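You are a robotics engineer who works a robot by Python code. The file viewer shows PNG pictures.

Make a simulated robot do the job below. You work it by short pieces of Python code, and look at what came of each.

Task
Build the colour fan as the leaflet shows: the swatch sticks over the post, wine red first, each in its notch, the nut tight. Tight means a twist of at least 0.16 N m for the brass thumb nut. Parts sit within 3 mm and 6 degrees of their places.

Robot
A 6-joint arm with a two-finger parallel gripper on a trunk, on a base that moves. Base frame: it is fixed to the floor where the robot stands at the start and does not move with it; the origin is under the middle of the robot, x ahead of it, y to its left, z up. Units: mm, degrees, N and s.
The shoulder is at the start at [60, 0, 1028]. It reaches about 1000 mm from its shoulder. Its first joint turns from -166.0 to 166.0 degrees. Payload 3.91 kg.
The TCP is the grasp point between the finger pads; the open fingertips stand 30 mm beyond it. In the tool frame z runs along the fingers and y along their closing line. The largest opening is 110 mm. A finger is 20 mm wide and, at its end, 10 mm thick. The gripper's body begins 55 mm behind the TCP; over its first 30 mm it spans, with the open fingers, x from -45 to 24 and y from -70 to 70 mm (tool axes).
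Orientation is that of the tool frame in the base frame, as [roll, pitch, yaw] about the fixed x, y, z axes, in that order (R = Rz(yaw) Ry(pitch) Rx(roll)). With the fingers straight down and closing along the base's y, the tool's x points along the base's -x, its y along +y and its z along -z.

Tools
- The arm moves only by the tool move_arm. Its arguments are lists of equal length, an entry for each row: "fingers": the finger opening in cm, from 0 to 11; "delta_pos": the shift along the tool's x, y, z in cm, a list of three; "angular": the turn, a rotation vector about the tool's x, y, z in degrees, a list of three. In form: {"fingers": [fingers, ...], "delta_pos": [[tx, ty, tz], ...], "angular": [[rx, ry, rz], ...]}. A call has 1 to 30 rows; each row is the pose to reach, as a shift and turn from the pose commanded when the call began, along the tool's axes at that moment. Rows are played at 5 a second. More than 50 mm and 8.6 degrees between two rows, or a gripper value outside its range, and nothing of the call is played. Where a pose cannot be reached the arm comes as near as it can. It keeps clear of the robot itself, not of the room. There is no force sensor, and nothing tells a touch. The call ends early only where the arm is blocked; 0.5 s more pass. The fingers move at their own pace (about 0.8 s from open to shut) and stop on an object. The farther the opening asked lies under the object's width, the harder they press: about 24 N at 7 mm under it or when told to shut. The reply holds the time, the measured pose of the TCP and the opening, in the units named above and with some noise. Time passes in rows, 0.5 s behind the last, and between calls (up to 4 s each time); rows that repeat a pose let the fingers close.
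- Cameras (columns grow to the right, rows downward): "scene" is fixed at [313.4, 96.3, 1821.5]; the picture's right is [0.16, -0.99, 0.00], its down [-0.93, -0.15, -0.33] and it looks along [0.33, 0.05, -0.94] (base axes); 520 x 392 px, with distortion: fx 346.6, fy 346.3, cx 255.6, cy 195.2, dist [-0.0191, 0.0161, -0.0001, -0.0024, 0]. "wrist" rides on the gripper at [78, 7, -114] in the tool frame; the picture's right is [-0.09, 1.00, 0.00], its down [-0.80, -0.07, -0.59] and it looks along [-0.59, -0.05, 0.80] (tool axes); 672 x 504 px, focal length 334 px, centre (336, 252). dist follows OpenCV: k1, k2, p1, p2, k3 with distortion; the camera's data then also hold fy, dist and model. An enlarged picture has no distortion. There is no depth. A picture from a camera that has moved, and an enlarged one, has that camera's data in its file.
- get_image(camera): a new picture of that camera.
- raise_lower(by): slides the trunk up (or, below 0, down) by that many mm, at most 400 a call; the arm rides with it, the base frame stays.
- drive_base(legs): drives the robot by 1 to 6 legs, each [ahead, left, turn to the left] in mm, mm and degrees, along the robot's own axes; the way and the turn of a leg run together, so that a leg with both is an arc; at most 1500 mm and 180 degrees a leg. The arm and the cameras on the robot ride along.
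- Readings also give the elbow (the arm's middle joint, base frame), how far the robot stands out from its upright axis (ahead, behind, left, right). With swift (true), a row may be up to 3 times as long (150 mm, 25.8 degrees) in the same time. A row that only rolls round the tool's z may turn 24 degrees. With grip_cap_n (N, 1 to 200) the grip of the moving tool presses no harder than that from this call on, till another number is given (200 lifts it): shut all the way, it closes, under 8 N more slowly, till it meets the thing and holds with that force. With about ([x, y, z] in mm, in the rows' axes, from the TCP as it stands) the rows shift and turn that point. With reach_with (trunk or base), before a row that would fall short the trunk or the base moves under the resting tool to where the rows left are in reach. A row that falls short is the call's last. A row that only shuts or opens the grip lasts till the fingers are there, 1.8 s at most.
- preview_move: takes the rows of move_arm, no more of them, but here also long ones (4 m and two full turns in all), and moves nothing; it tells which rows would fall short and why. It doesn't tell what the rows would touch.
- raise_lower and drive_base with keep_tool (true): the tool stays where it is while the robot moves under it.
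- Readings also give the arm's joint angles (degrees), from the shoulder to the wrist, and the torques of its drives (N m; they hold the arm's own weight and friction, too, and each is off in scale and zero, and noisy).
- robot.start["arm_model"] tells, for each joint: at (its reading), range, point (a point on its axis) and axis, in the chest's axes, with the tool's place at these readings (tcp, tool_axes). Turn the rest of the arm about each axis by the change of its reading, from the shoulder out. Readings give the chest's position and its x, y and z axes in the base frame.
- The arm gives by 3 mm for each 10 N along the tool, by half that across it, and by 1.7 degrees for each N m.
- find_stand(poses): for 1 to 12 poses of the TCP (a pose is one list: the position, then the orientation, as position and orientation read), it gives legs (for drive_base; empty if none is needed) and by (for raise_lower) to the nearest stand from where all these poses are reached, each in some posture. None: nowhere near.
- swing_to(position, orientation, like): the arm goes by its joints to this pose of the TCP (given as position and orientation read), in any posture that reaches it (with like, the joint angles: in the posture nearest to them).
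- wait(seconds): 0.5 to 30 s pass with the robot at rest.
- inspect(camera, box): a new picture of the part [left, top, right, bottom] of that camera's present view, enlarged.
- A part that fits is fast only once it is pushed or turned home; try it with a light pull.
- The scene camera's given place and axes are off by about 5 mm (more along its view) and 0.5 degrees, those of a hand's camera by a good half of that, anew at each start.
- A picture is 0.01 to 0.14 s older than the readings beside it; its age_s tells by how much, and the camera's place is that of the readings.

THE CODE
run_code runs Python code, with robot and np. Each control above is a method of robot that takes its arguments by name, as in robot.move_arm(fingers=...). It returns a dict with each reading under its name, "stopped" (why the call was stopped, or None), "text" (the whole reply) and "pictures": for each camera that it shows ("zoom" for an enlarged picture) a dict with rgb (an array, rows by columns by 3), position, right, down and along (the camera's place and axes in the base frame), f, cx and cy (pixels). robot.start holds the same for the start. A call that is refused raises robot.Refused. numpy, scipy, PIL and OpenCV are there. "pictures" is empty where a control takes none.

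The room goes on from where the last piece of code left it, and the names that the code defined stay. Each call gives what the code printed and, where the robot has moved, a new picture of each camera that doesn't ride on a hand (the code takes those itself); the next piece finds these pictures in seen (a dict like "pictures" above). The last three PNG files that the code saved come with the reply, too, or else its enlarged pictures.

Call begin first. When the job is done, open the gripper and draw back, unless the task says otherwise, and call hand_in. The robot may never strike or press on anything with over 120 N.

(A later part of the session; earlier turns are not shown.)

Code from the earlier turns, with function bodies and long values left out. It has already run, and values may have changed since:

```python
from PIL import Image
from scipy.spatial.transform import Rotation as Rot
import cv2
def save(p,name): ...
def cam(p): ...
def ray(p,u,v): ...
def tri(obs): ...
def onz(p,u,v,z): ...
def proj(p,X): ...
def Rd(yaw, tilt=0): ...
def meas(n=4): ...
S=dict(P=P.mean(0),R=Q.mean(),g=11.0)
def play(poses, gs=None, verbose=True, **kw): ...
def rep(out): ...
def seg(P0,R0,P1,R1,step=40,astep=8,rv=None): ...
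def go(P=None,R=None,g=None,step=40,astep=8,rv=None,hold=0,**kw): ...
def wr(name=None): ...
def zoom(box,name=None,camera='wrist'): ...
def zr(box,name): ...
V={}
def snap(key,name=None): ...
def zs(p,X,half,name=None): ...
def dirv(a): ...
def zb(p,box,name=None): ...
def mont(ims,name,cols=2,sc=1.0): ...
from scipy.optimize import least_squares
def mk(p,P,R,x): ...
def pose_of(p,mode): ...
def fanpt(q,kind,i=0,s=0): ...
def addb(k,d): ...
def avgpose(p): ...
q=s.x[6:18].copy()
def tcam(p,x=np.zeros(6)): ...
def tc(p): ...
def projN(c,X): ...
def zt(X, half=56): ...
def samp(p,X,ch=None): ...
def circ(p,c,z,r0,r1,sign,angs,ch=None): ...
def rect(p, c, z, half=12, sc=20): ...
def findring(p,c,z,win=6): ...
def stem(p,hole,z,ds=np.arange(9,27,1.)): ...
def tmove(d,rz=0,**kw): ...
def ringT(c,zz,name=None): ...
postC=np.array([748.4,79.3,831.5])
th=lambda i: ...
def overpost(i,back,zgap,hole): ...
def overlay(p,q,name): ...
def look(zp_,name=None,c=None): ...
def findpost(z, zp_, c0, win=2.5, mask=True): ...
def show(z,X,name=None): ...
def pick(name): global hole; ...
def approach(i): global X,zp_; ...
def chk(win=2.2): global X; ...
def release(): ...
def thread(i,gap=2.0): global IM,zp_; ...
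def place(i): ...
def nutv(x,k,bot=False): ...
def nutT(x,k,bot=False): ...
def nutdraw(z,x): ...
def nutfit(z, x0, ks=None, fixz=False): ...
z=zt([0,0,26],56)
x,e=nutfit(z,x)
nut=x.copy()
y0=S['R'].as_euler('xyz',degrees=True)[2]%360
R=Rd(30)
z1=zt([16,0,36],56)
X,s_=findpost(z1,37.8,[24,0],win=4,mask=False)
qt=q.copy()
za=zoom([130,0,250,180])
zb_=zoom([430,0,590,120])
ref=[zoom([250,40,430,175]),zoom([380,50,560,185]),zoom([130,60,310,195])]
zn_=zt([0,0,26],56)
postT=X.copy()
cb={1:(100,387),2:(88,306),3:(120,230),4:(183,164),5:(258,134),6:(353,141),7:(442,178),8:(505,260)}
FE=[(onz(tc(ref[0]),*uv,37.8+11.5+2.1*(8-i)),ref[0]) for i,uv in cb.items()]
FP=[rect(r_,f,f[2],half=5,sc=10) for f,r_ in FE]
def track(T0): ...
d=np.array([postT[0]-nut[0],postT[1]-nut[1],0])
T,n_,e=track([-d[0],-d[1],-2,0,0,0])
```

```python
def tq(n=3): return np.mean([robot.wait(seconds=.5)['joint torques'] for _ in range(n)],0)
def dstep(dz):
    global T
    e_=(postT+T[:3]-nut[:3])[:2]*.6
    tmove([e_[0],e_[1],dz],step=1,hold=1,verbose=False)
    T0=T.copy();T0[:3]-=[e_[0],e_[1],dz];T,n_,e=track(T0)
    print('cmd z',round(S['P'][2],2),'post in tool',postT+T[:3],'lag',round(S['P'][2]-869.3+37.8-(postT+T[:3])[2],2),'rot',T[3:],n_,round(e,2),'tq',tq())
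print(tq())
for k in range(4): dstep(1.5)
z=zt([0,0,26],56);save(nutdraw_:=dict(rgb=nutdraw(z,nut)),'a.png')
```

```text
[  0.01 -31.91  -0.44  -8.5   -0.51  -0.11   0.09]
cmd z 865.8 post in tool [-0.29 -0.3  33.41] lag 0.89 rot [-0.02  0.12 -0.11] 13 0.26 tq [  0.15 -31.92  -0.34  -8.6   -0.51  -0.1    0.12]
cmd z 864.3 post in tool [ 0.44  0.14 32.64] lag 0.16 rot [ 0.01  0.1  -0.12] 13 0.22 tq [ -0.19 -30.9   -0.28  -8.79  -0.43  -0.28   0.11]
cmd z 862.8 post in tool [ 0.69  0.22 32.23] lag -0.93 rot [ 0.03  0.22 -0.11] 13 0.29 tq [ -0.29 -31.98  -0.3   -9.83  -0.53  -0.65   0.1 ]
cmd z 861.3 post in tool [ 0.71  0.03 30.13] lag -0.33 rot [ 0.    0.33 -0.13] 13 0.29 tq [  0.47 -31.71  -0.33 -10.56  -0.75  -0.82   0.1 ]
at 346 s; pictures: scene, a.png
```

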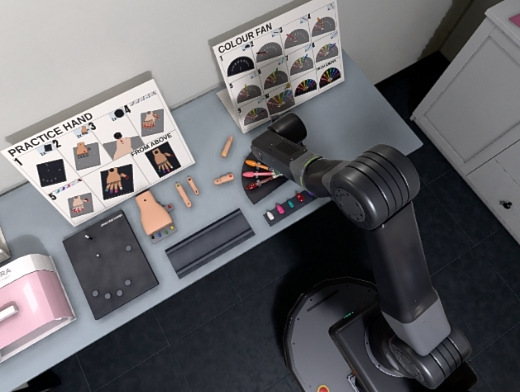

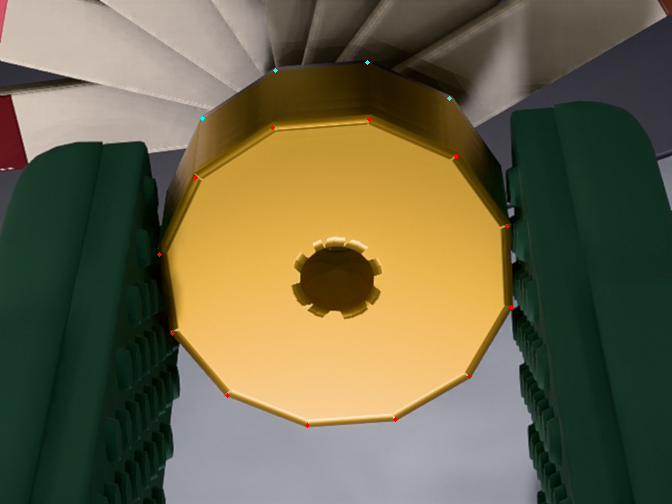

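```python
def dstep(dx,dy,dz):
    global T
    tmove([dx,dy,dz],step=1,hold=1,verbose=False)
    T0=T.copy();T0[:3]-=[0,0,dz*.5];T,n_,e=track(T0)
    t=tq()
    print('cmd',S['P'],'post in tool',postT+T[:3],'lag',round(S['P'][2]-869.3+37.8-(postT+T[:3])[2],2),'rot',T[3:],n_,round(e,2),'tq',t);return t
dstep(-0.8,0,0)
for k in range(3):
    t=dstep(0,0,1.0)
    if t[1]>-29.5: break
z=zt([0,0,26],56);Image.fromarray(nutdraw(z,nut)).save('a.png')
```

```text
cmd [748.92  79.8  861.3 ] post in tool [ 0.7   0.07 29.23] lag 0.57 rot [ 0.02  0.24 -0.13] 13 0.26 tq [  0.08 -32.11  -0.28  -9.83  -0.6   -0.63   0.13]
cmd [748.92  79.8  860.3 ] post in tool [ 0.71  0.08 29.05] lag -0.25 rot [ 0.02  0.22 -0.12] 13 0.27 tq [  0.03 -32.45  -0.36  -9.98  -0.61  -0.59   0.11]
cmd [748.92  79.8  859.3 ] post in tool [ 0.71  0.11 28.52] lag -0.72 rot [ 0.03  0.21 -0.12] 13 0.27 tq [  0.13 -31.99  -0.4  -10.07  -0.59  -0.64   0.11]
cmd [748.92  79.8  858.3 ] post in tool [ 0.76  0.08 28.14] lag -1.34 rot [ 0.03  0.21 -0.12] 13 0.28 tq [ -0.16 -31.63  -0.28  -9.99  -0.53  -0.68   0.12]
at 354 s; pictures: scene, a.png
```

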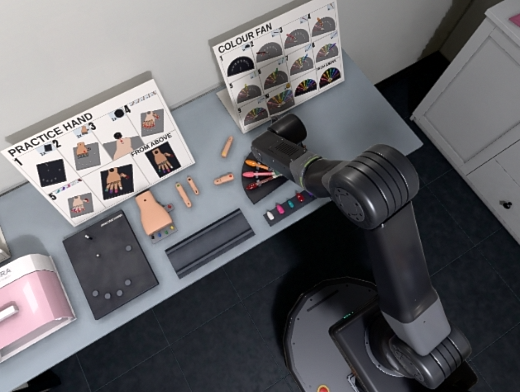

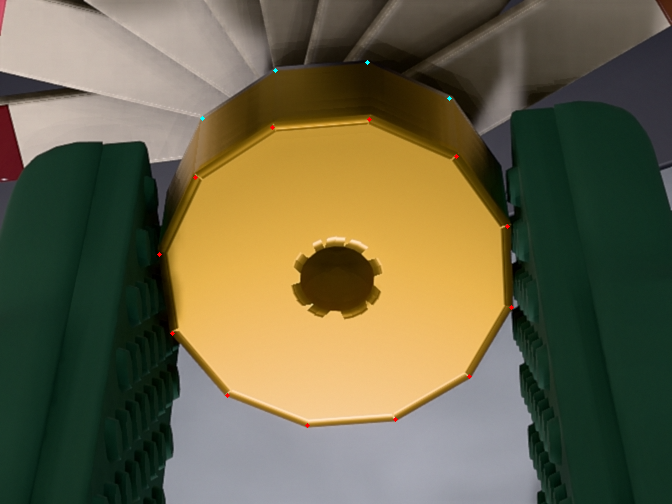

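```python
dstep(-0.9,0,0)
for k in range(3):
    t=dstep(0,0,1.0)
    if t[1]>-30: break
z=zt([0,0,26],56);Image.fromarray(nutdraw(z,nut)).save('a.png')
```

```text
cmd [748.14  79.35 858.3 ] post in tool [ 0.97  0.28 26.94] lag -0.14 rot [ 0.04  0.14 -0.13] 13 0.27 tq [ -0.35 -32.28  -0.34  -9.06  -0.41  -0.32   0.12]
cmd [748.14  79.35 857.3 ] post in tool [ 1.29  0.   25.74] lag 0.06 rot [-0.02  0.14 -0.01] 13 0.27 tq [  0.87 -32.29  -0.32  -9.72  -0.81  -0.47   0.1 ]
cmd [748.14  79.35 856.3 ] post in tool [ 1.25  0.01 25.81] lag -1.01 rot [-0.06  0.15 -0.03] 13 0.3 tq [  1.08 -30.95  -0.26  -8.65  -0.76  -0.39   0.1 ]
cmd [748.14  79.35 855.3 ] post in tool [ 1.28  0.   25.74] lag -1.94 rot [-0.05  0.16 -0.01] 13 0.31 tq [  1.02 -29.18  -0.34  -8.27  -0.7   -0.47   0.12]
at 362 s; pictures: scene, a.png
```

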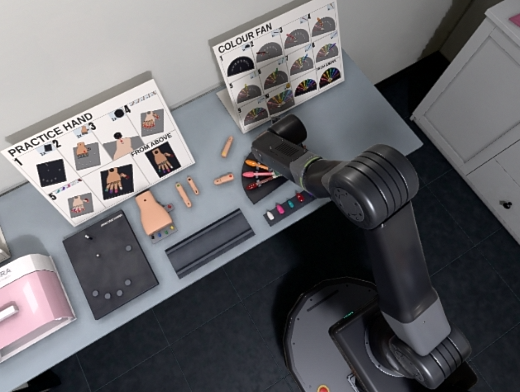

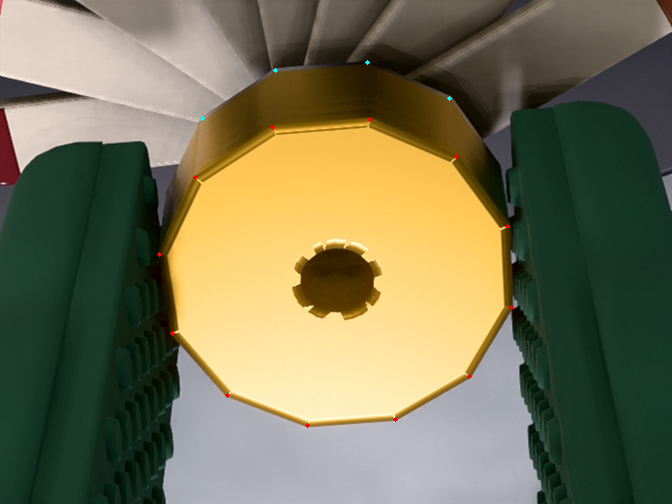

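```python
def roll(a,astep=15,hold=0,**kw):
    return go(S['P'],S['R']*Rot.from_rotvec([0,0,a],degrees=True),rv=[0,0,a],astep=astep,hold=hold,verbose=False,**kw)
def st(n=3):
    rs=[robot.wait(seconds=.5) for _ in range(n)];t=np.mean([r['joint torques'] for r in rs],0);r=rs[-1]
    print('z cmd %.1f'%S['P'][2],'pos',r['position'],'j6',r['joint angles'][6],'w',r['gripper_width'],'tq',t);return t
st()
for a in (30,60,60,60,60,60):
    o=roll(a,astep=10);print(o['joint torques'][6],end=' ');t=st()
    if abs(t[6]-.11)>.12: break
p=wr('a.png');z=zt([0,0,26],56);Image.fromarray(nutdraw(z,nut)).save('b.png')
```

```text
z cmd 855.3 pos [744.8, 78.5, 857.5] j6 -164.6 w 27.5 tq [  1.07 -29.21  -0.36  -8.33  -0.7   -0.49   0.11]
0.02 z cmd 855.3 pos [744.8, 79.0, 857.4] j6 -134.8 w 27.5 tq [  1.36 -29.15  -0.26  -8.19  -0.72  -0.4    0.14]
0.07 z cmd 855.3 pos [745.5, 81.0, 857.1] j6 -75.0 w 27.5 tq [  0.48 -28.98  -0.38  -6.62  -0.37   0.     0.12]
0.07 z cmd 855.3 pos [746.4, 80.2, 857.6] j6 -14.8 w 27.5 tq [  1.03 -28.79  -0.3   -5.    -0.35   0.55   0.11]
0.06 z cmd 855.3 pos [747.1, 80.6, 857.2] j6 45.6 w 27.5 tq [ -0.4  -29.9   -0.3   -6.01  -0.17   0.43   0.16]
0.02 z cmd 855.3 pos [746.8, 80.1, 857.0] j6 105.7 w 27.3 tq [ -0.45 -28.9   -0.18  -7.52  -0.12  -0.34   0.12]
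0.03 z cmd 855.3 pos [745.1, 80.1, 857.2] j6 165.6 w 27.3 tq [ -0.6  -28.71  -0.44  -7.63  -0.15  -0.28   0.1 ]
at 381 s; pictures: scene, a.png, b.png
```

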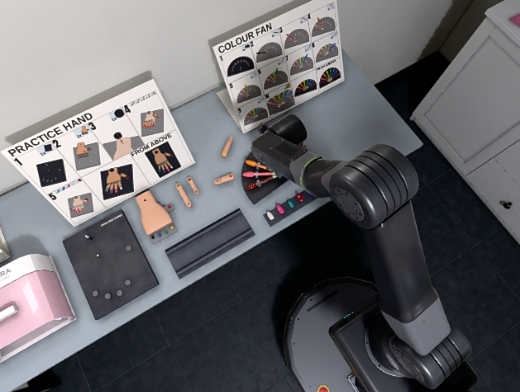

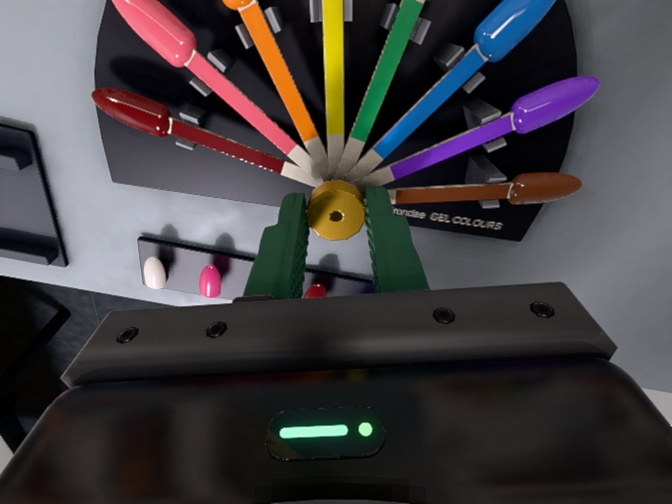

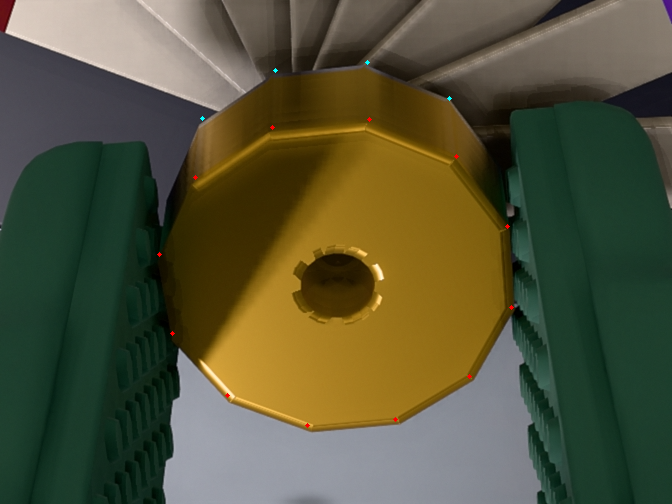

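```python
tmove([0,0,-1.5],verbose=False);go(g=3.6,hold=3,verbose=False)
roll(-330,astep=22,hold=1)
def nutstate(name=None):
    global T
    T0=T.copy();T0[2]=(S['P'][2]-869.3);T0[0]=-postT[0]+.5;T0[1]=-postT[1];T,n_,e=track(T0)
    z=zt([0,0,26],56);x,e2=nutfit(z,[0,0,(postT+T[:3])[2]-4,15]);x,e2=nutfit(z,x)
    pt=postT+T[:3]
    # nut height from the ray to its centre and the post's axis
    o=tc(z)['position'];k=(pt[0]-XB-o[0])/(x[0]-o[0]);zz=o[2]+(x[2]-o[2])*k
    print('post',pt,'rot',T[3:],n_,round(e,2),'nut',x,round(e2,2),'post top below nut top %.2f (by axis %.2f)'%(pt[2]-x[2],pt[2]-zz))
    if name: Image.fromarray(nutdraw(z,x)).save(name)
    return x,pt
XB=1.2
x,pt=nutstate('a.png');st()
```

```text
post [ 1.04 -0.43 25.33] rot [-0.09  0.03  0.05] 12 0.47 nut [-0.54 -0.63 22.52 13.99] 0.35 post top below nut top 2.81 (by axis 3.46)
z cmd 856.8 pos [745.8, 78.8, 857.5] j6 -164.6 w 36.0 tq [  0.14 -31.44  -0.24  -8.21  -0.48  -0.12   0.12]
at 388 s; pictures: scene, a.png
```

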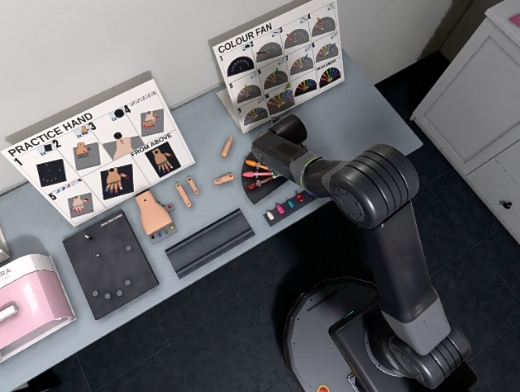

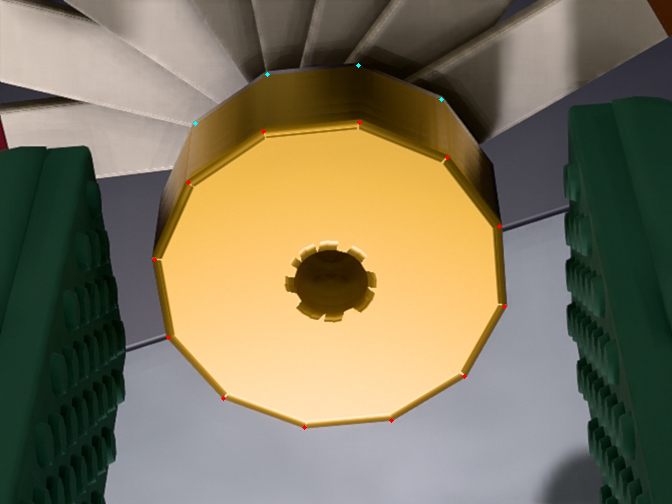

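```python
tmove([0,0,-2],verbose=False)
xs=[]
for a in (0,90,90,90,-90,-90,-90):
    if a: roll(a,astep=22,hold=1)
    z=zt([0,0,28],56);x,e2=nutfit(z,[0,0,24.5,14]);x,e2=nutfit(z,x);xs.append(x)
    o=tc(z)['position'];Y=o+(x[:3]-o)*(24.5-o[2])/(x[2]-o[2]);print(S['last']['joint angles'][6],x,round(e2,2),'at z=24.5:',Y)
```

```text
-164.7 [-0.94 -1.09 23.91 13.87] 0.27 at z=24.5: [-1.28 -1.13 24.5 ]
-74.3 [-1.1  -0.79 24.62 13.72] 0.82 at z=24.5: [-1.03 -0.78 24.5 ]
15.4 [-1.71  0.03 23.37 13.36] 0.84 at z=24.5: [-2.37 -0.03 24.5 ]
105.8 [-0.68  0.19 23.56 14.52] 0.78 at z=24.5: [-1.22  0.15 24.5 ]
15.3 [-1.15  0.58 23.54 13.67] 0.84 at z=24.5: [-1.71  0.54 24.5 ]
-74.6 [-1.35 -0.35 23.16 14.02] 0.64 at z=24.5: [-2.13 -0.42 24.5 ]
-164.4 [-1.14 -0.18 24.27 13.66] 0.46 at z=24.5: [-1.28 -0.19 24.5 ]
at 398 s; pictures: scene, 692_zoom.png, 694_zoom.png, 696_zoom.png
```

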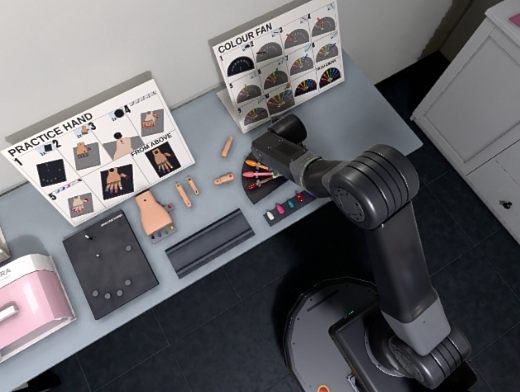

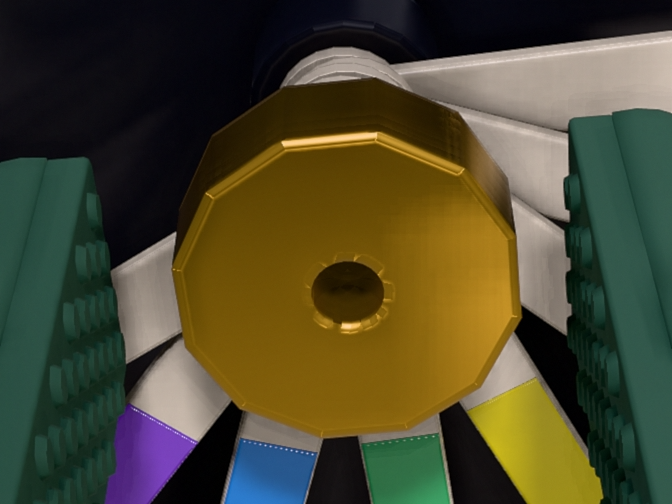

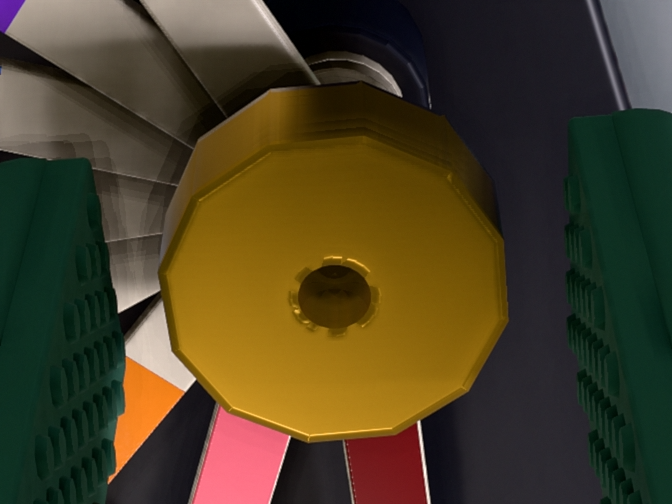

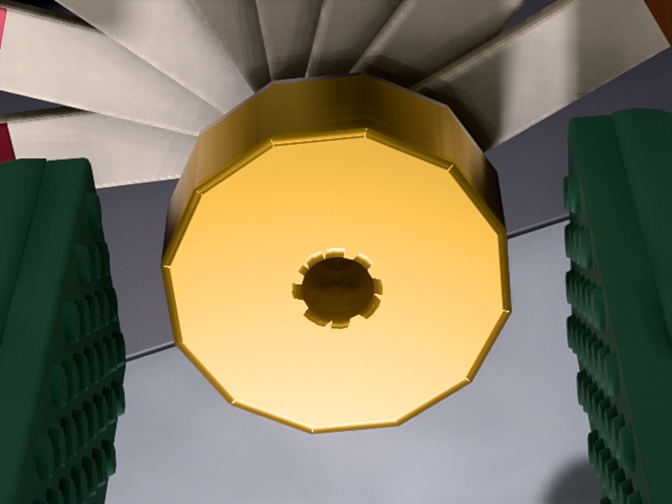

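```python
def stroke(cap=6,n=11,a=30,lim=.1):
    go(g=0,hold=8,grip_cap_n=cap,verbose=False);L=[];W=[]
    for k in range(n):
        o=roll(a,astep=10);L.append(o['joint torques'][6]);W.append(o['gripper_width'])
        if abs(L[-1]-.05)>lim: break
    print('tq6',L,'w',W);t=st();return k==n-1 and abs(L[-1]-.05)<=lim
def back(dz=.73):
    go(g=3.6,hold=3,verbose=False)
    y=S['R'].as_euler('xyz',degrees=True)[2];j=S['last']['joint angles'][6]
    a=30*np.floor((j+168)/30);roll(-a,astep=22,hold=1);tmove([0,0,dz],hold=1,verbose=False)
tmove([0,-.2,-.3],verbose=False)
for i in range(2):
    free=stroke()
    if not free: break
    back();x,pt=nutstate('a.png')
```

```text
tq6 [0.18] w [26.8]
z cmd 859.1 pos [744.9, 80.5, 858.6] j6 -134.6 w 26.8 tq [  1.24 -32.12  -0.4   -9.18  -0.92  -0.25   0.16]
at 403 s; pictures: scene
```

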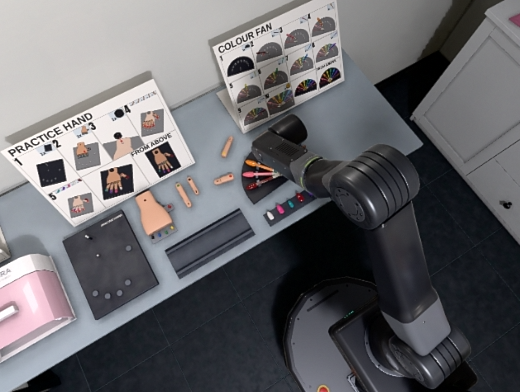

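```python
print([robot.wait(seconds=.5)['joint torques'][6] for _ in range(12)])
z=zt([0,0,26],56);save(z,'a.png')
for k in range(3):
    o=roll(30,astep=10);print(o['joint torques'][6],o['joint angles'][6],o['gripper_width'],[robot.wait(seconds=.5)['joint torques'][6] for _ in range(6)])
z=zt([0,0,26],56);save(z,'b.png')
```

```text
[0.12, 0.14, 0.18, 0.14, 0.16, 0.14, 0.17, 0.14, 0.13, 0.2, 0.12, 0.14]
0.1 -104.7 26.6 [0.14, 0.16, 0.15, 0.15, 0.16, 0.14]
0.08 -74.8 26.6 [0.08, 0.12, 0.12, 0.13, 0.14, 0.1]
0.1 -44.6 26.3 [0.05, 0.13, 0.14, 0.15, 0.16, 0.1]
at 421 s; pictures: scene, a.png, b.png
```

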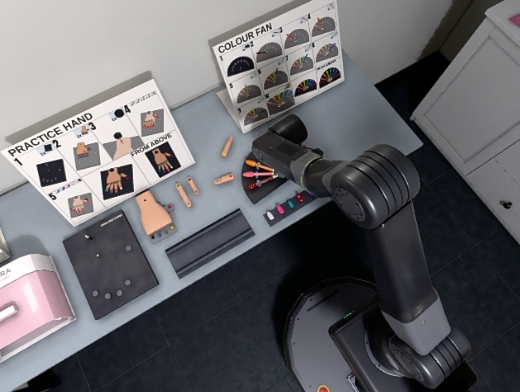

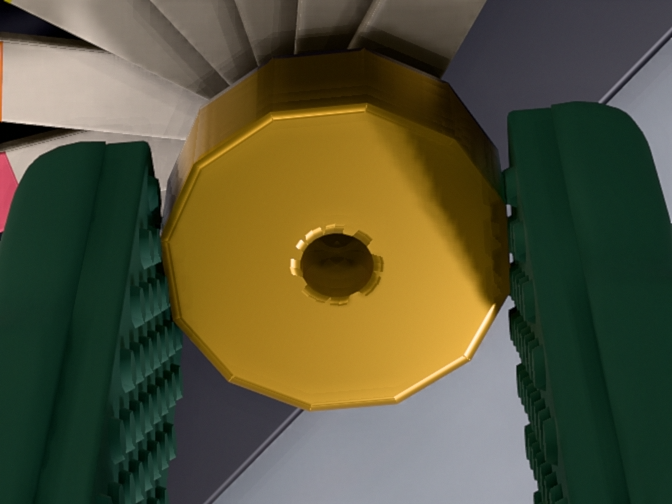

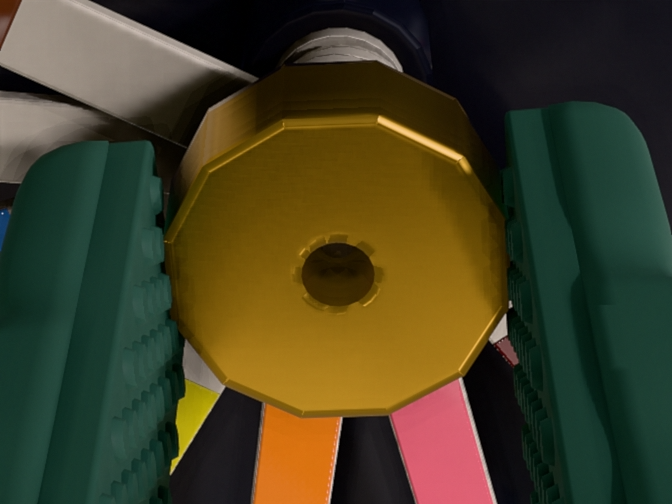

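```python
def t6(n=4): return float(np.mean([robot.wait(seconds=.5)['joint torques'][6] for _ in range(n)]))
def stroke(cap=6,a=30,lim=.09,close=True):
    if close: go(g=0,hold=8,grip_cap_n=cap,verbose=False)
    L=[];W=[];free=True
    while S['last']['joint angles'][6]+a<169:
        o=roll(a,astep=10);t=t6(2)
        if abs(t-.12)>lim*.8: t=t6(5)
        L.append(round(t,2));W.append(o['gripper_width'])
        if abs(t-.12)>lim: free=False;break
    print('tq6',L,'w',W);st();return free
free=stroke(close=False)
for i in range(2):
    if not free: break
    back();x,pt=nutstate('a.png');free=stroke()
```

```text
tq6 [0.11, 0.1, 0.15, 0.12, 0.1, 0.12, 0.11] w [26.2, 26.2, 26.3, 26.3, 26.3, 26.3, 26.2]
z cmd 859.1 pos [745.7, 79.9, 858.8] j6 165.3 w 26.1 tq [  0.58 -31.58  -0.24  -7.19  -0.52   0.2    0.14]
post [ 0.37  0.36 26.93] rot [-0.07 -0.    0.03] 12 0.39 nut [-1.14  0.2  24.75 20.09] 0.25 post top below nut top 2.18 (by axis 2.72)
tq6 [0.07, 0.12, 0.14, 0.11, 0.17, 0.07, 0.15, 0.1, 0.08, 0.08, 0.08] w [26.3, 25.6, 25.6, 25.6, 25.7, 25.7, 25.6, 25.6, 25.6, 25.7, 25.6]
z cmd 858.4 pos [745.8, 79.2, 858.5] j6 165.7 w 25.6 tq [ -0.9  -32.27  -0.26  -8.72  -0.24  -0.19   0.08]
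post [ 0.6   0.57 26.48] rot [-0.08  0.    0.29] 12 0.31 nut [-0.92  0.44 25.06  7.5 ] 0.24 post top below nut top 1.42 (by axis 1.96)
tq6 [0.1, 0.07, 0.11, 0.06, 0.14, 0.15, 0.11, 0.12, 0.12, 0.12, 0.15] w [27.4, 25.6, 25.5, 25.5, 25.6, 25.5, 25.5, 25.5, 25.5, 25.5, 25.6]
z cmd 857.6 pos [745.3, 78.6, 857.6] j6 165.2 w 25.5 tq [  1.25 -32.47  -0.3   -9.25  -0.88  -0.35   0.13]
at 512 s; pictures: scene, a.png
```

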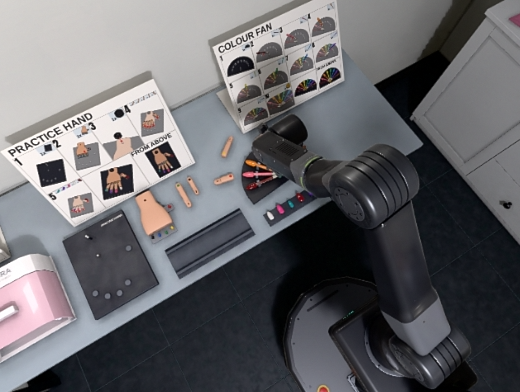

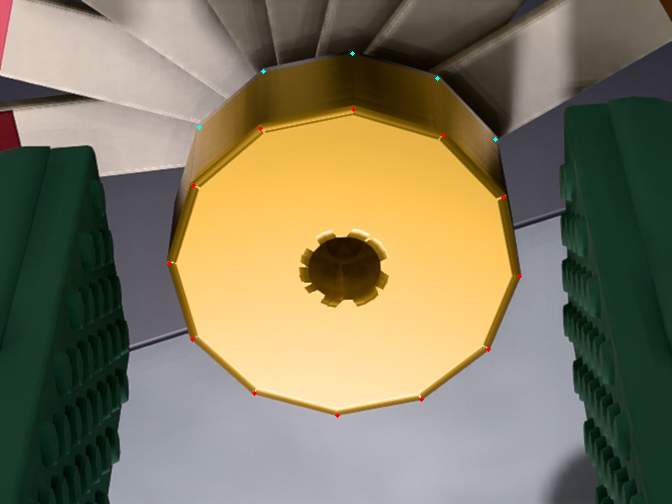

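```python
z=zt([0,0,26],56);save(z,'a.png')
go(g=3.6,hold=3,verbose=False);roll(-180,astep=22,hold=1)
Pn=S['P'].copy();print(Pn,S['R'].as_euler('xyz',degrees=True))
def side(name):
    R0=S['R'];P0=S['P'].copy()
    go(P0+[0,0,30],step=15,verbose=False)
    go(np.r_[postC[:2],862]-dirv(45)*62,Rd(225,-40),g=7.0)
    p=snap('S2');z=zs(p,[746.4,80,820],56,name)
    go(P0+[0,0,30],R0,g=3.6,verbose=False);return z,P0
print(robot.preview_move(fingers=[3.6],delta_pos=[list(S['R'].inv().apply(np.r_[postC[:2],862]-dirv(45)*62-S['P'])/10)],angular=[list((S['R'].inv()*Rd(225,-40)).as_rotvec(degrees=True))])['text'])
```

```text
[748.04  79.52 857.64] [-180.   -0. -120.]
would fall short: row 1 (row 1: the arm can't take that pose from this posture; short by 6.0 mm and 4.0 degrees; another posture of the arm reaches the last pose; with reach_with the robot looks for a place from which the rows are in reach)
at 516 s; pictures: scene, a.png
```

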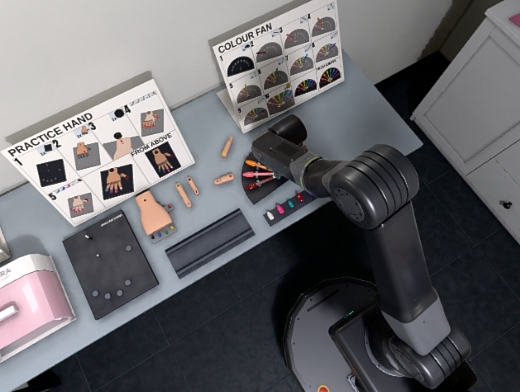

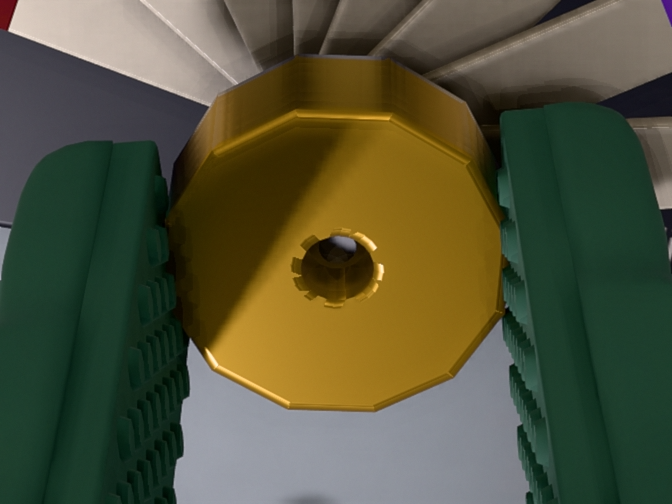

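```python
back(dz=.75+1.0);x,pt=nutstate('a.png')
for i in range(3):
    free=stroke()
    if not free: break
    back();x,pt=nutstate('a.png')
p=wr('b.png')
```

```text
post [ 0.31 -0.14 25.12] rot [-0.27  0.08 -0.17] 12 0.39 nut [-1.22 -0.36 24.38 22.03] 0.43 post top below nut top 0.74 (by axis 1.31)
tq6 [0.06, 0.11, 0.11, 0.05, 0.19, 0.07, 0.18, 0.12, 0.07, 0.13, 0.18] w [25.7, 25.6, 25.6, 25.6, 26.7, 26.8, 27.5, 26.4, 26.9, 27.7, 26.5]
z cmd 855.9 pos [746.7, 80.0, 857.6] j6 165.4 w 26.5 tq [  1.46 -32.52  -0.3   -9.07  -0.87  -0.3    0.18]
post [ 0.11 -0.29 24.32] rot [-0.    0.12 -0.08] 12 0.44 nut [-1.48 -0.47 23.92  1.58] 0.27 post top below nut top 0.40 (by axis 1.07)
tq6 [0.09, 0.2, 0.14, 0.18, 0.17, 0.1, 0.12, 0.15, 0.06, 0.18, 0.16] w [27.5, 26.4, 26.9, 27.7, 26.4, 26.8, 27.5, 26.0, 27.1, 27.6, 26.5]
z cmd 855.2 pos [745.4, 79.0, 854.9] j6 165.4 w 26.5 tq [  1.29 -32.71  -0.42  -9.47  -0.9   -0.42   0.16]
post [-1.41 -0.29 23.61] rot [-0.15  0.16  0.5 ] 12 0.6 nut [-2.8  -0.46 22.96  2.54] 0.25 post top below nut top 0.64 (by axis 0.97)
tq6 [0.14, 0.17, 0.15, 0.2, 0.13, 0.08, 0.09, 0.12, 0.15, 0.2, 0.23] w [27.8, 26.0, 26.9, 27.5, 26.3, 27.3, 27.6, 26.0, 27.3, 27.4, 26.4]
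z cmd 854.4 pos [744.8, 79.5, 856.2] j6 165.2 w 26.1 tq [  1.71 -32.82  -0.3  -10.26  -0.96  -0.71   0.23]
at 635 s; pictures: scene, a.png, b.png
```

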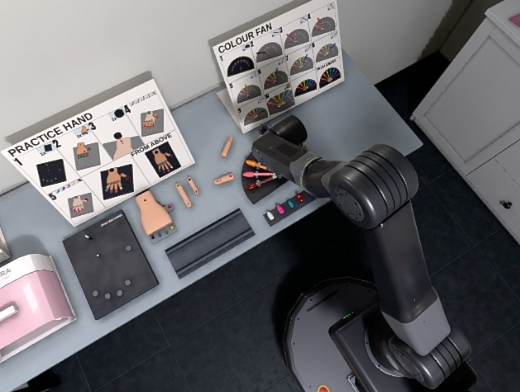

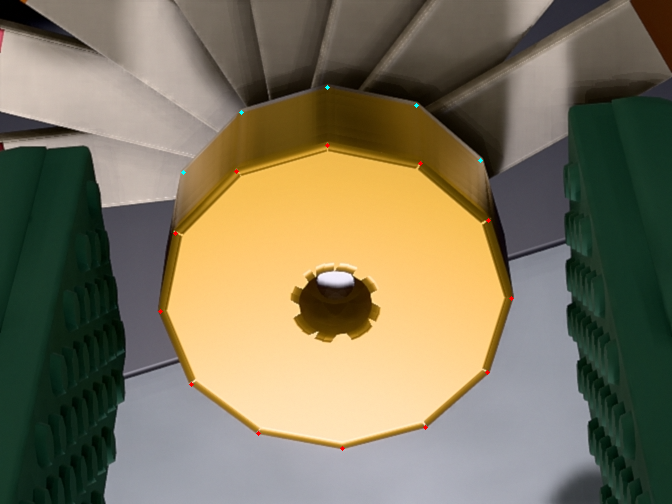

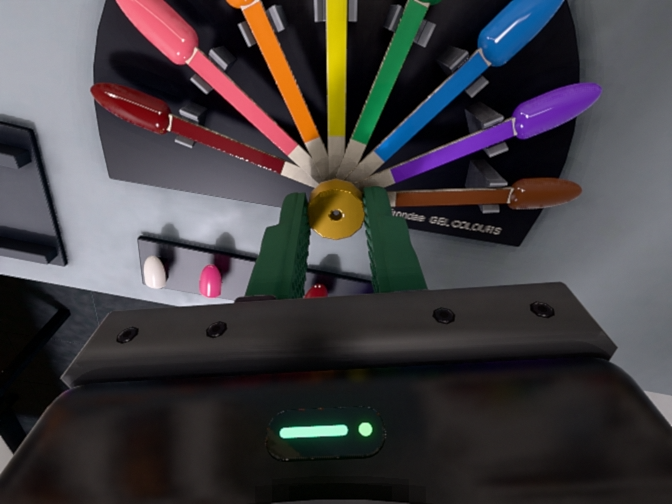

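```python
go(g=3.6,hold=3,verbose=False);tmove([0,0,-1.5],verbose=False);roll(-330,astep=22,hold=1)
print('zero after ccw',t6(12))
T[:]=[0,0,0,0,0,1.2];x,pt=nutstate('a.png')
Z=[]
for k in range(3): roll(2);Z.append(t6(10))
print('zero after small cw',Z)
roll(-6)
```

```text
zero after ccw 0.10916666666666669
post [-1.78 -0.37 24.55] rot [-0.26  0.28  0.97] 12 0.72 nut [-3.11 -0.56 23.85  4.19] 0.27 post top below nut top 0.70 (by axis 0.91)
zero after small cw [0.101, 0.09899999999999999, 0.094]
at 663 s; pictures: scene, a.png
```

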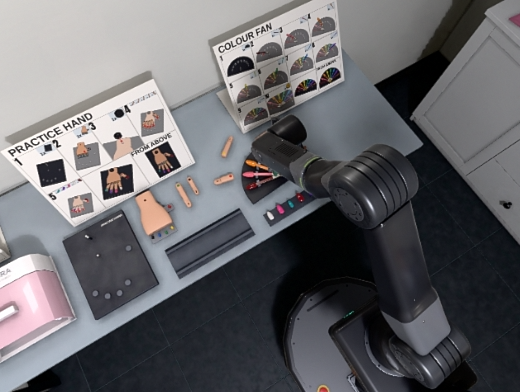

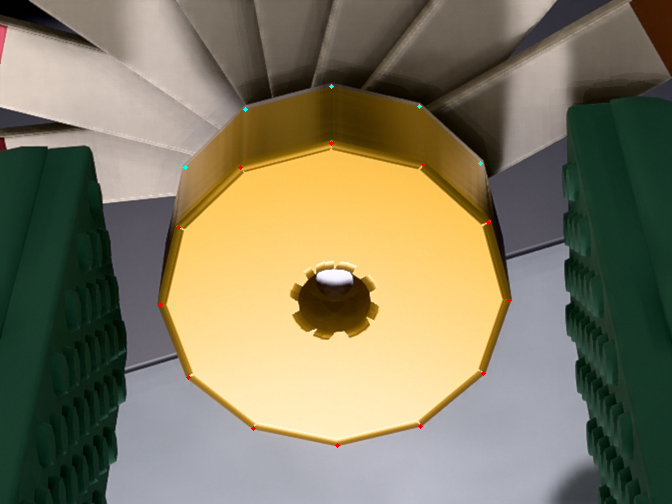

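```python
def rect2(p,c,ang,half,sc):
    n=int(2*half*sc);t=(np.arange(n)+.5)/sc-half
    D=np.stack([-t[:,None]+0*t[None],t[None]+0*t[:,None],np.zeros((n,n))],-1)
    X=np.array(c)+D@Rot.from_rotvec([0,0,ang],degrees=True).as_matrix().T
    uv=projN(tc(p),X).astype(np.float32)-.5
    return cv2.remap(p['rgb'],uv[...,0],uv[...,1],cv2.INTER_CUBIC)
def track(T0):
    T=np.array(T0,float);f=lambda T,X:Rot.from_rotvec(T[3:],degrees=True).apply(X-postT)+postT+T[:3]
    c0=tc(dict(f=333.5,cx=336,cy=252));zs_=[]
    for grp in (range(0,8),range(8,13)):
        uv=np.array([projN(c0,f(T,FE[k][0])) for k in grp]);m=(uv.min(0)+uv.max(0))/2
        m=np.clip(m,[106,80],[566,424]);z=zoom([m[0]-105,m[1]-79,m[0]+105,m[1]+79]);zs_+=[z]*len(grp)
    for it in range(3):
        ob=[]
        for k,(X0,_) in enumerate(FE):
            Xp=f(T,X0);im=rect2(zs_[k],Xp,T[5],8,10)
            m=cv2.matchTemplate(im,FP[k],cv2.TM_CCOEFF_NORMED);j,i=np.unravel_index(m.argmax(),m.shape)
            if m.max()<.7 or min(i,j)==0 or max(i,j)==m.shape[0]-1: continue
            sp=lambda a,b,c:.5*(a-c)/(a-2*b+c)
            dj=j+sp(*m[j-1:j+2,i])-30;di=i+sp(*m[j,i-1:i+2])-30
            ob.append((k,projN(tc(zs_[k]),Xp+Rot.from_rotvec([0,0,T[5]],degrees=True).apply([-dj/10,di/10,0]))))
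        s=least_squares(lambda T:np.r_[np.concatenate([projN(tc(zs_[k]),f(T,FE[k][0]))-uv for k,uv in ob]),T[3:5]/.25],T,loss='soft_l1');T=s.x
    return T,len(ob),float(np.abs(s.fun).mean())
def tstat(n=10):
    global T,base0
    yaw=(30-S['R'].as_euler('xyz',degrees=True)[2]+180)%360-180
    T0=T.copy();T0[5]=base0-yaw;T,n_,e=track(T0);base0=T[5]+yaw
    rs=[robot.wait(seconds=.5) for _ in range(n)];t=np.mean([r['joint torques'] for r in rs],0)
    x,e2=nutfit(zt([0,0,26],56),[-1.4,0,23.5,15])
    print('roll %.1f base %.2f nut-in-fingers %.1f twist %.3f'%(yaw,base0,x[3],t[6]-.10),'post',postT+T[:3],n_,'w',rs[-1]['gripper_width'],'tq',t[[0,1,4,5]])
    return t[6]-.10
base0=0.97
tmove([pt[0],pt[1],0.3],verbose=False);T[:3]-=[pt[0],pt[1],.3];roll(19.2,astep=10);tstat(3)
go(g=0,hold=8,grip_cap_n=24,verbose=False);tstat()
tmove([0,0,2],verbose=False);tstat()
for k in range(4):
    roll(3);tw=tstat()
    if tw>.2: break
```

```text
roll 19.2 base 0.99 nut-in-fingers 14.8 twist -0.017 post [ 1.26  0.02 23.56] 11 w 36.0 tq [  0.13 -31.51  -0.48  -0.12]
roll 19.2 base 1.25 nut-in-fingers 15.0 twist 0.030 post [ 1.21  0.26 23.47] 12 w 26.1 tq [  0.33 -31.57  -0.53  -0.12]
roll 19.2 base 1.32 nut-in-fingers 15.3 twist 0.122 post [ 1.22  0.25 23.44] 12 w 26.1 tq [  0.61 -28.44  -0.31   0.01]
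roll 22.2 base 1.52 nut-in-fingers 15.0 twist 0.284 post [ 1.01  0.27 23.86] 11 w 26.1 tq [  1.31 -28.9   -0.58  -0.38]
at 685 s; pictures: scene, 1138_zoom.png, 1139_zoom.png, 1150_zoom.png
```

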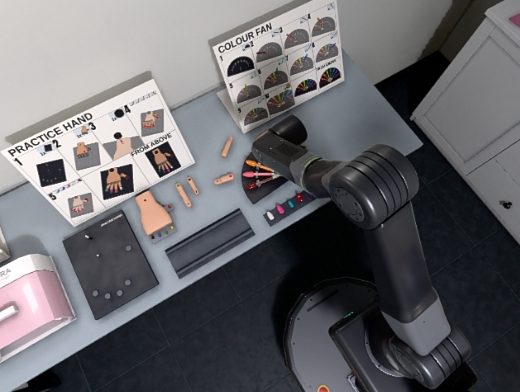

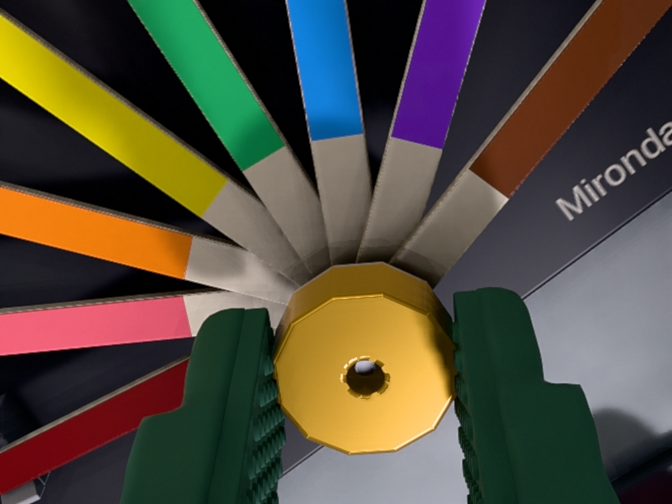

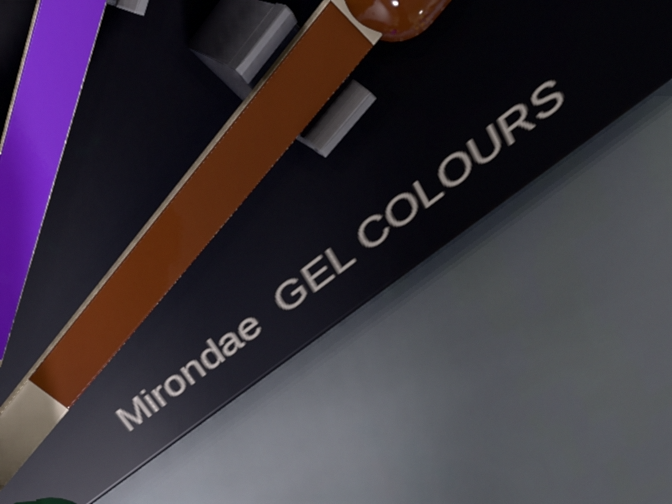

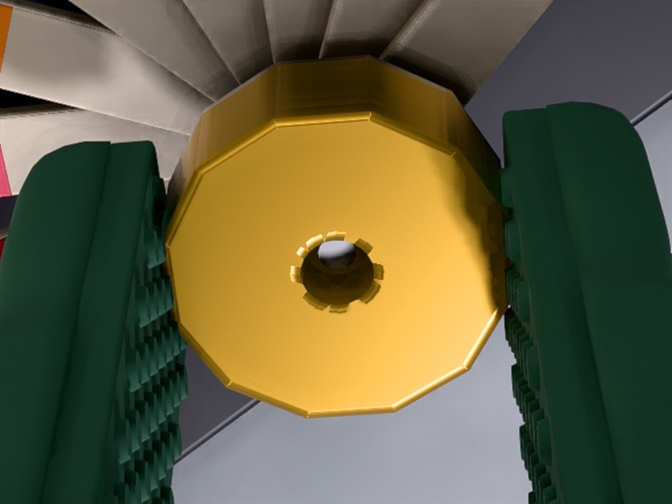

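```python
tstat(12)
tmove([0,0,-2],verbose=False);tstat(10)
go(g=3.8,hold=3,verbose=False);tstat(10)
```

```text
roll 22.2 base 1.40 nut-in-fingers 14.9 twist 0.283 post [ 0.98  0.29 23.84] 11 w 26.1 tq [  1.26 -28.86  -0.6   -0.37]
roll 22.2 base 1.39 nut-in-fingers 15.0 twist 0.296 post [ 0.98  0.29 23.81] 11 w 26.1 tq [  1.34 -32.23  -0.78  -0.26]
roll 22.2 base 1.08 nut-in-fingers 14.8 twist 0.007 post [ 0.48 -0.85 24.28] 11 w 38.0 tq [  0.14 -31.53  -0.49  -0.12]
at 702 s; pictures: scene, 1182_zoom.png, 1183_zoom.png, 1194_zoom.png
```

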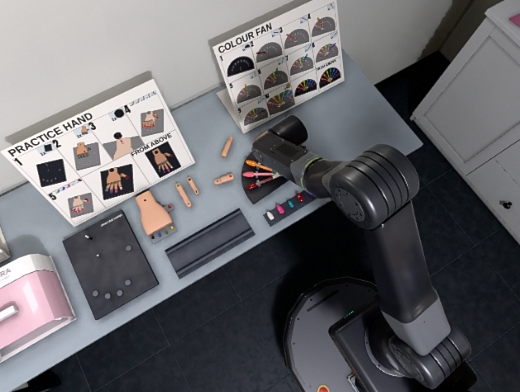

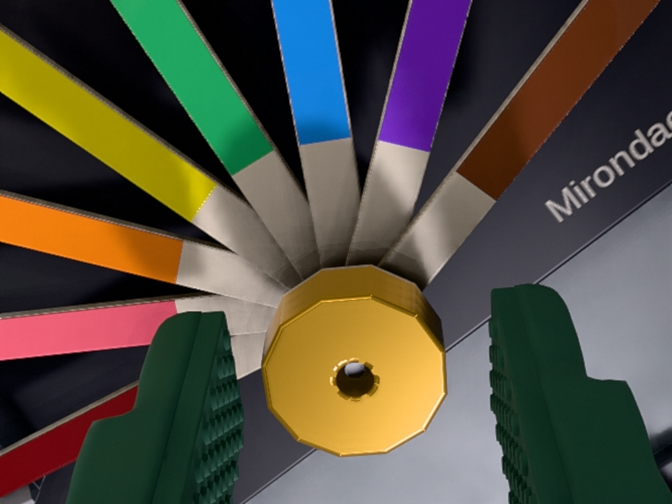

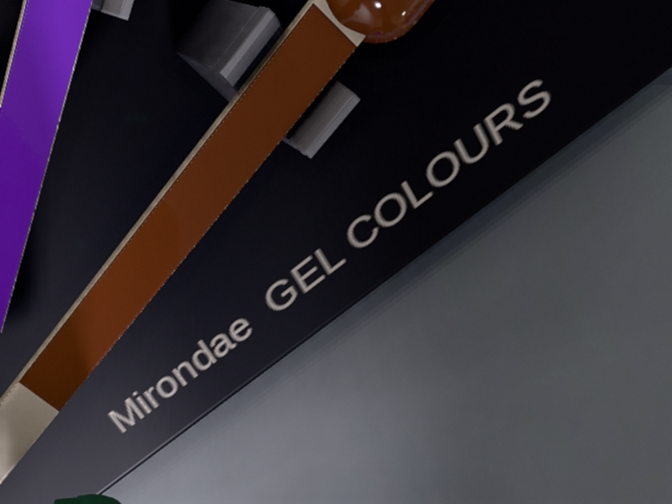

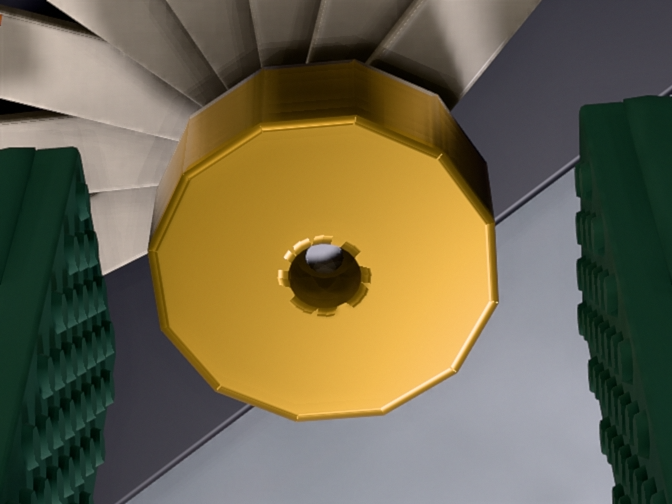

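```python
tmove([0,0,-12],step=4,verbose=False);go([S['P'][0],S['P'][1],915],g=7.0,step=20)
y0=S['R'].as_euler('xyz',degrees=True)[2]%360+360
roll(y0-225,astep=22,hold=1)
go(np.r_[postC[:2],905]-dirv(45)*90,Rd(225,-22))
go(np.r_[postC[:2],875]-dirv(45)*130,Rd(225,-22),step=20)
p=snap('S3','a.png');z=zs(p,[746.4,80,815],56,'b.png')
```

```text
t 704.5 pos [743.3, 79.2, 914.2] err [-3.01  0.25 -0.8 ] rerr [ 0.  0. -0.] w 70.4 j [-5.5, 47.4, 0.0, 74.8, 0.0, 57.7, -142.2]
t 707.6 pos [683.0, 15.7, 906.5] err [-1.76  0.04  1.5 ] rerr [-0.07  0.07  0.1 ] w 70.4 j [-5.4, 35.3, 0.0, 105.6, -0.8, 17.1, 1.1]
t 708.6 pos [651.8, -11.3, 876.4] err [-4.68  1.32  1.4 ] rerr [-0.14  0.14  0.1 ] w 70.4 j [-5.7, 36.6, 0.0, 113.3, -2.3, 8.2, 2.9]
at 709 s; pictures: scene, a.png, b.png
```

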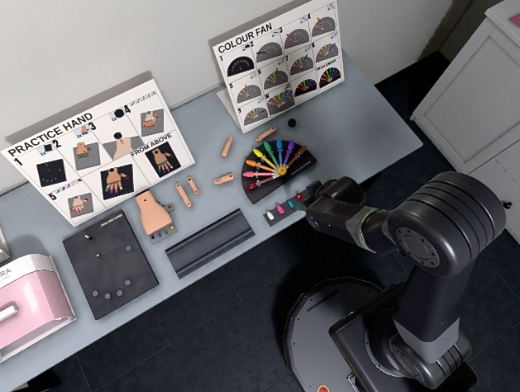

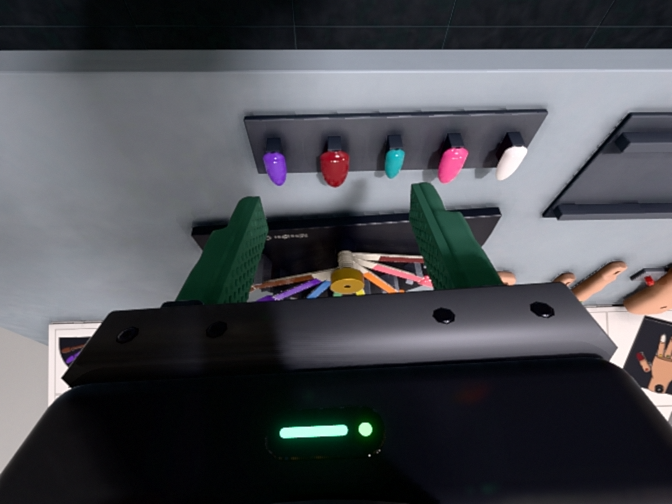

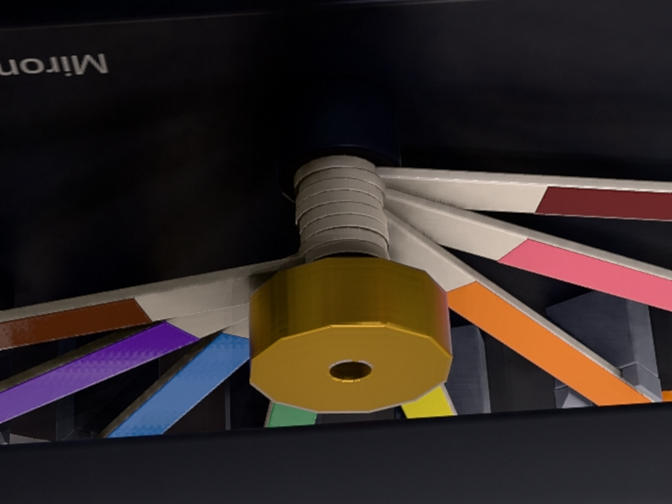

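```python
V['S3z']=z
im=z['rgb'][130:430,230:470].astype(float);im=(255*(im/255)**.6).astype(np.uint8)
a=cv2.resize(im,None,fx=3,fy=3,interpolation=cv2.INTER_CUBIC)[::-1,::-1]
im=V['S1z']['rgb'][100:400,215:455].astype(float);im=(255*(im/255)**.8).astype(np.uint8)
b=cv2.resize(im,None,fx=3,fy=3,interpolation=cv2.INTER_CUBIC)[::-1,::-1]
mont([a,b],'a.png')
def hz(p,uv,r,c):
    # height where the ray meets the vertical plane r in front of the axis c
    o,d=ray(p,*uv);n=dirv(45);t=((c-o)@n-r)/(d@n);return (o+d*t)[2]
c=np.array([746.4,80,0])
print('S1: post top',hz(V['S1z'],(340,366),0,c),'top ring centre',hz(V['S1z'],(336,268),0,c),'ring8 front top',hz(V['S1z'],(335,235),6.2,c),'ring1 front bottom',hz(V['S1z'],(328,118),6.2,c))
c2=c-dirv(30)*1.5
print('S3: nut top centre',hz(z,(350,370),0,c2),'nut front top',hz(z,(350,323),13.6,c2),'nut front bottom',hz(z,(347,257),13.6,c2),'ring1 front bottom',hz(z,(337,156),6.2,c2),'y=250',hz(z,(345,250),6.2,c2),'y=238',hz(z,(345,238),6.2,c2))
```

```text
S1: post top 829.5385214331365 top ring centre 817.0592266373861 ring8 front top 817.5589460403181 ring1 front bottom 802.0450061115298
S3: nut top centre 833.881583044428 nut front top 833.7662680653657 nut front bottom 824.0190932971918 ring1 front bottom 803.657634456187 y=250 818.8045432480484 y=238 816.9301034668573
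at 709 s; pictures: a.png
```

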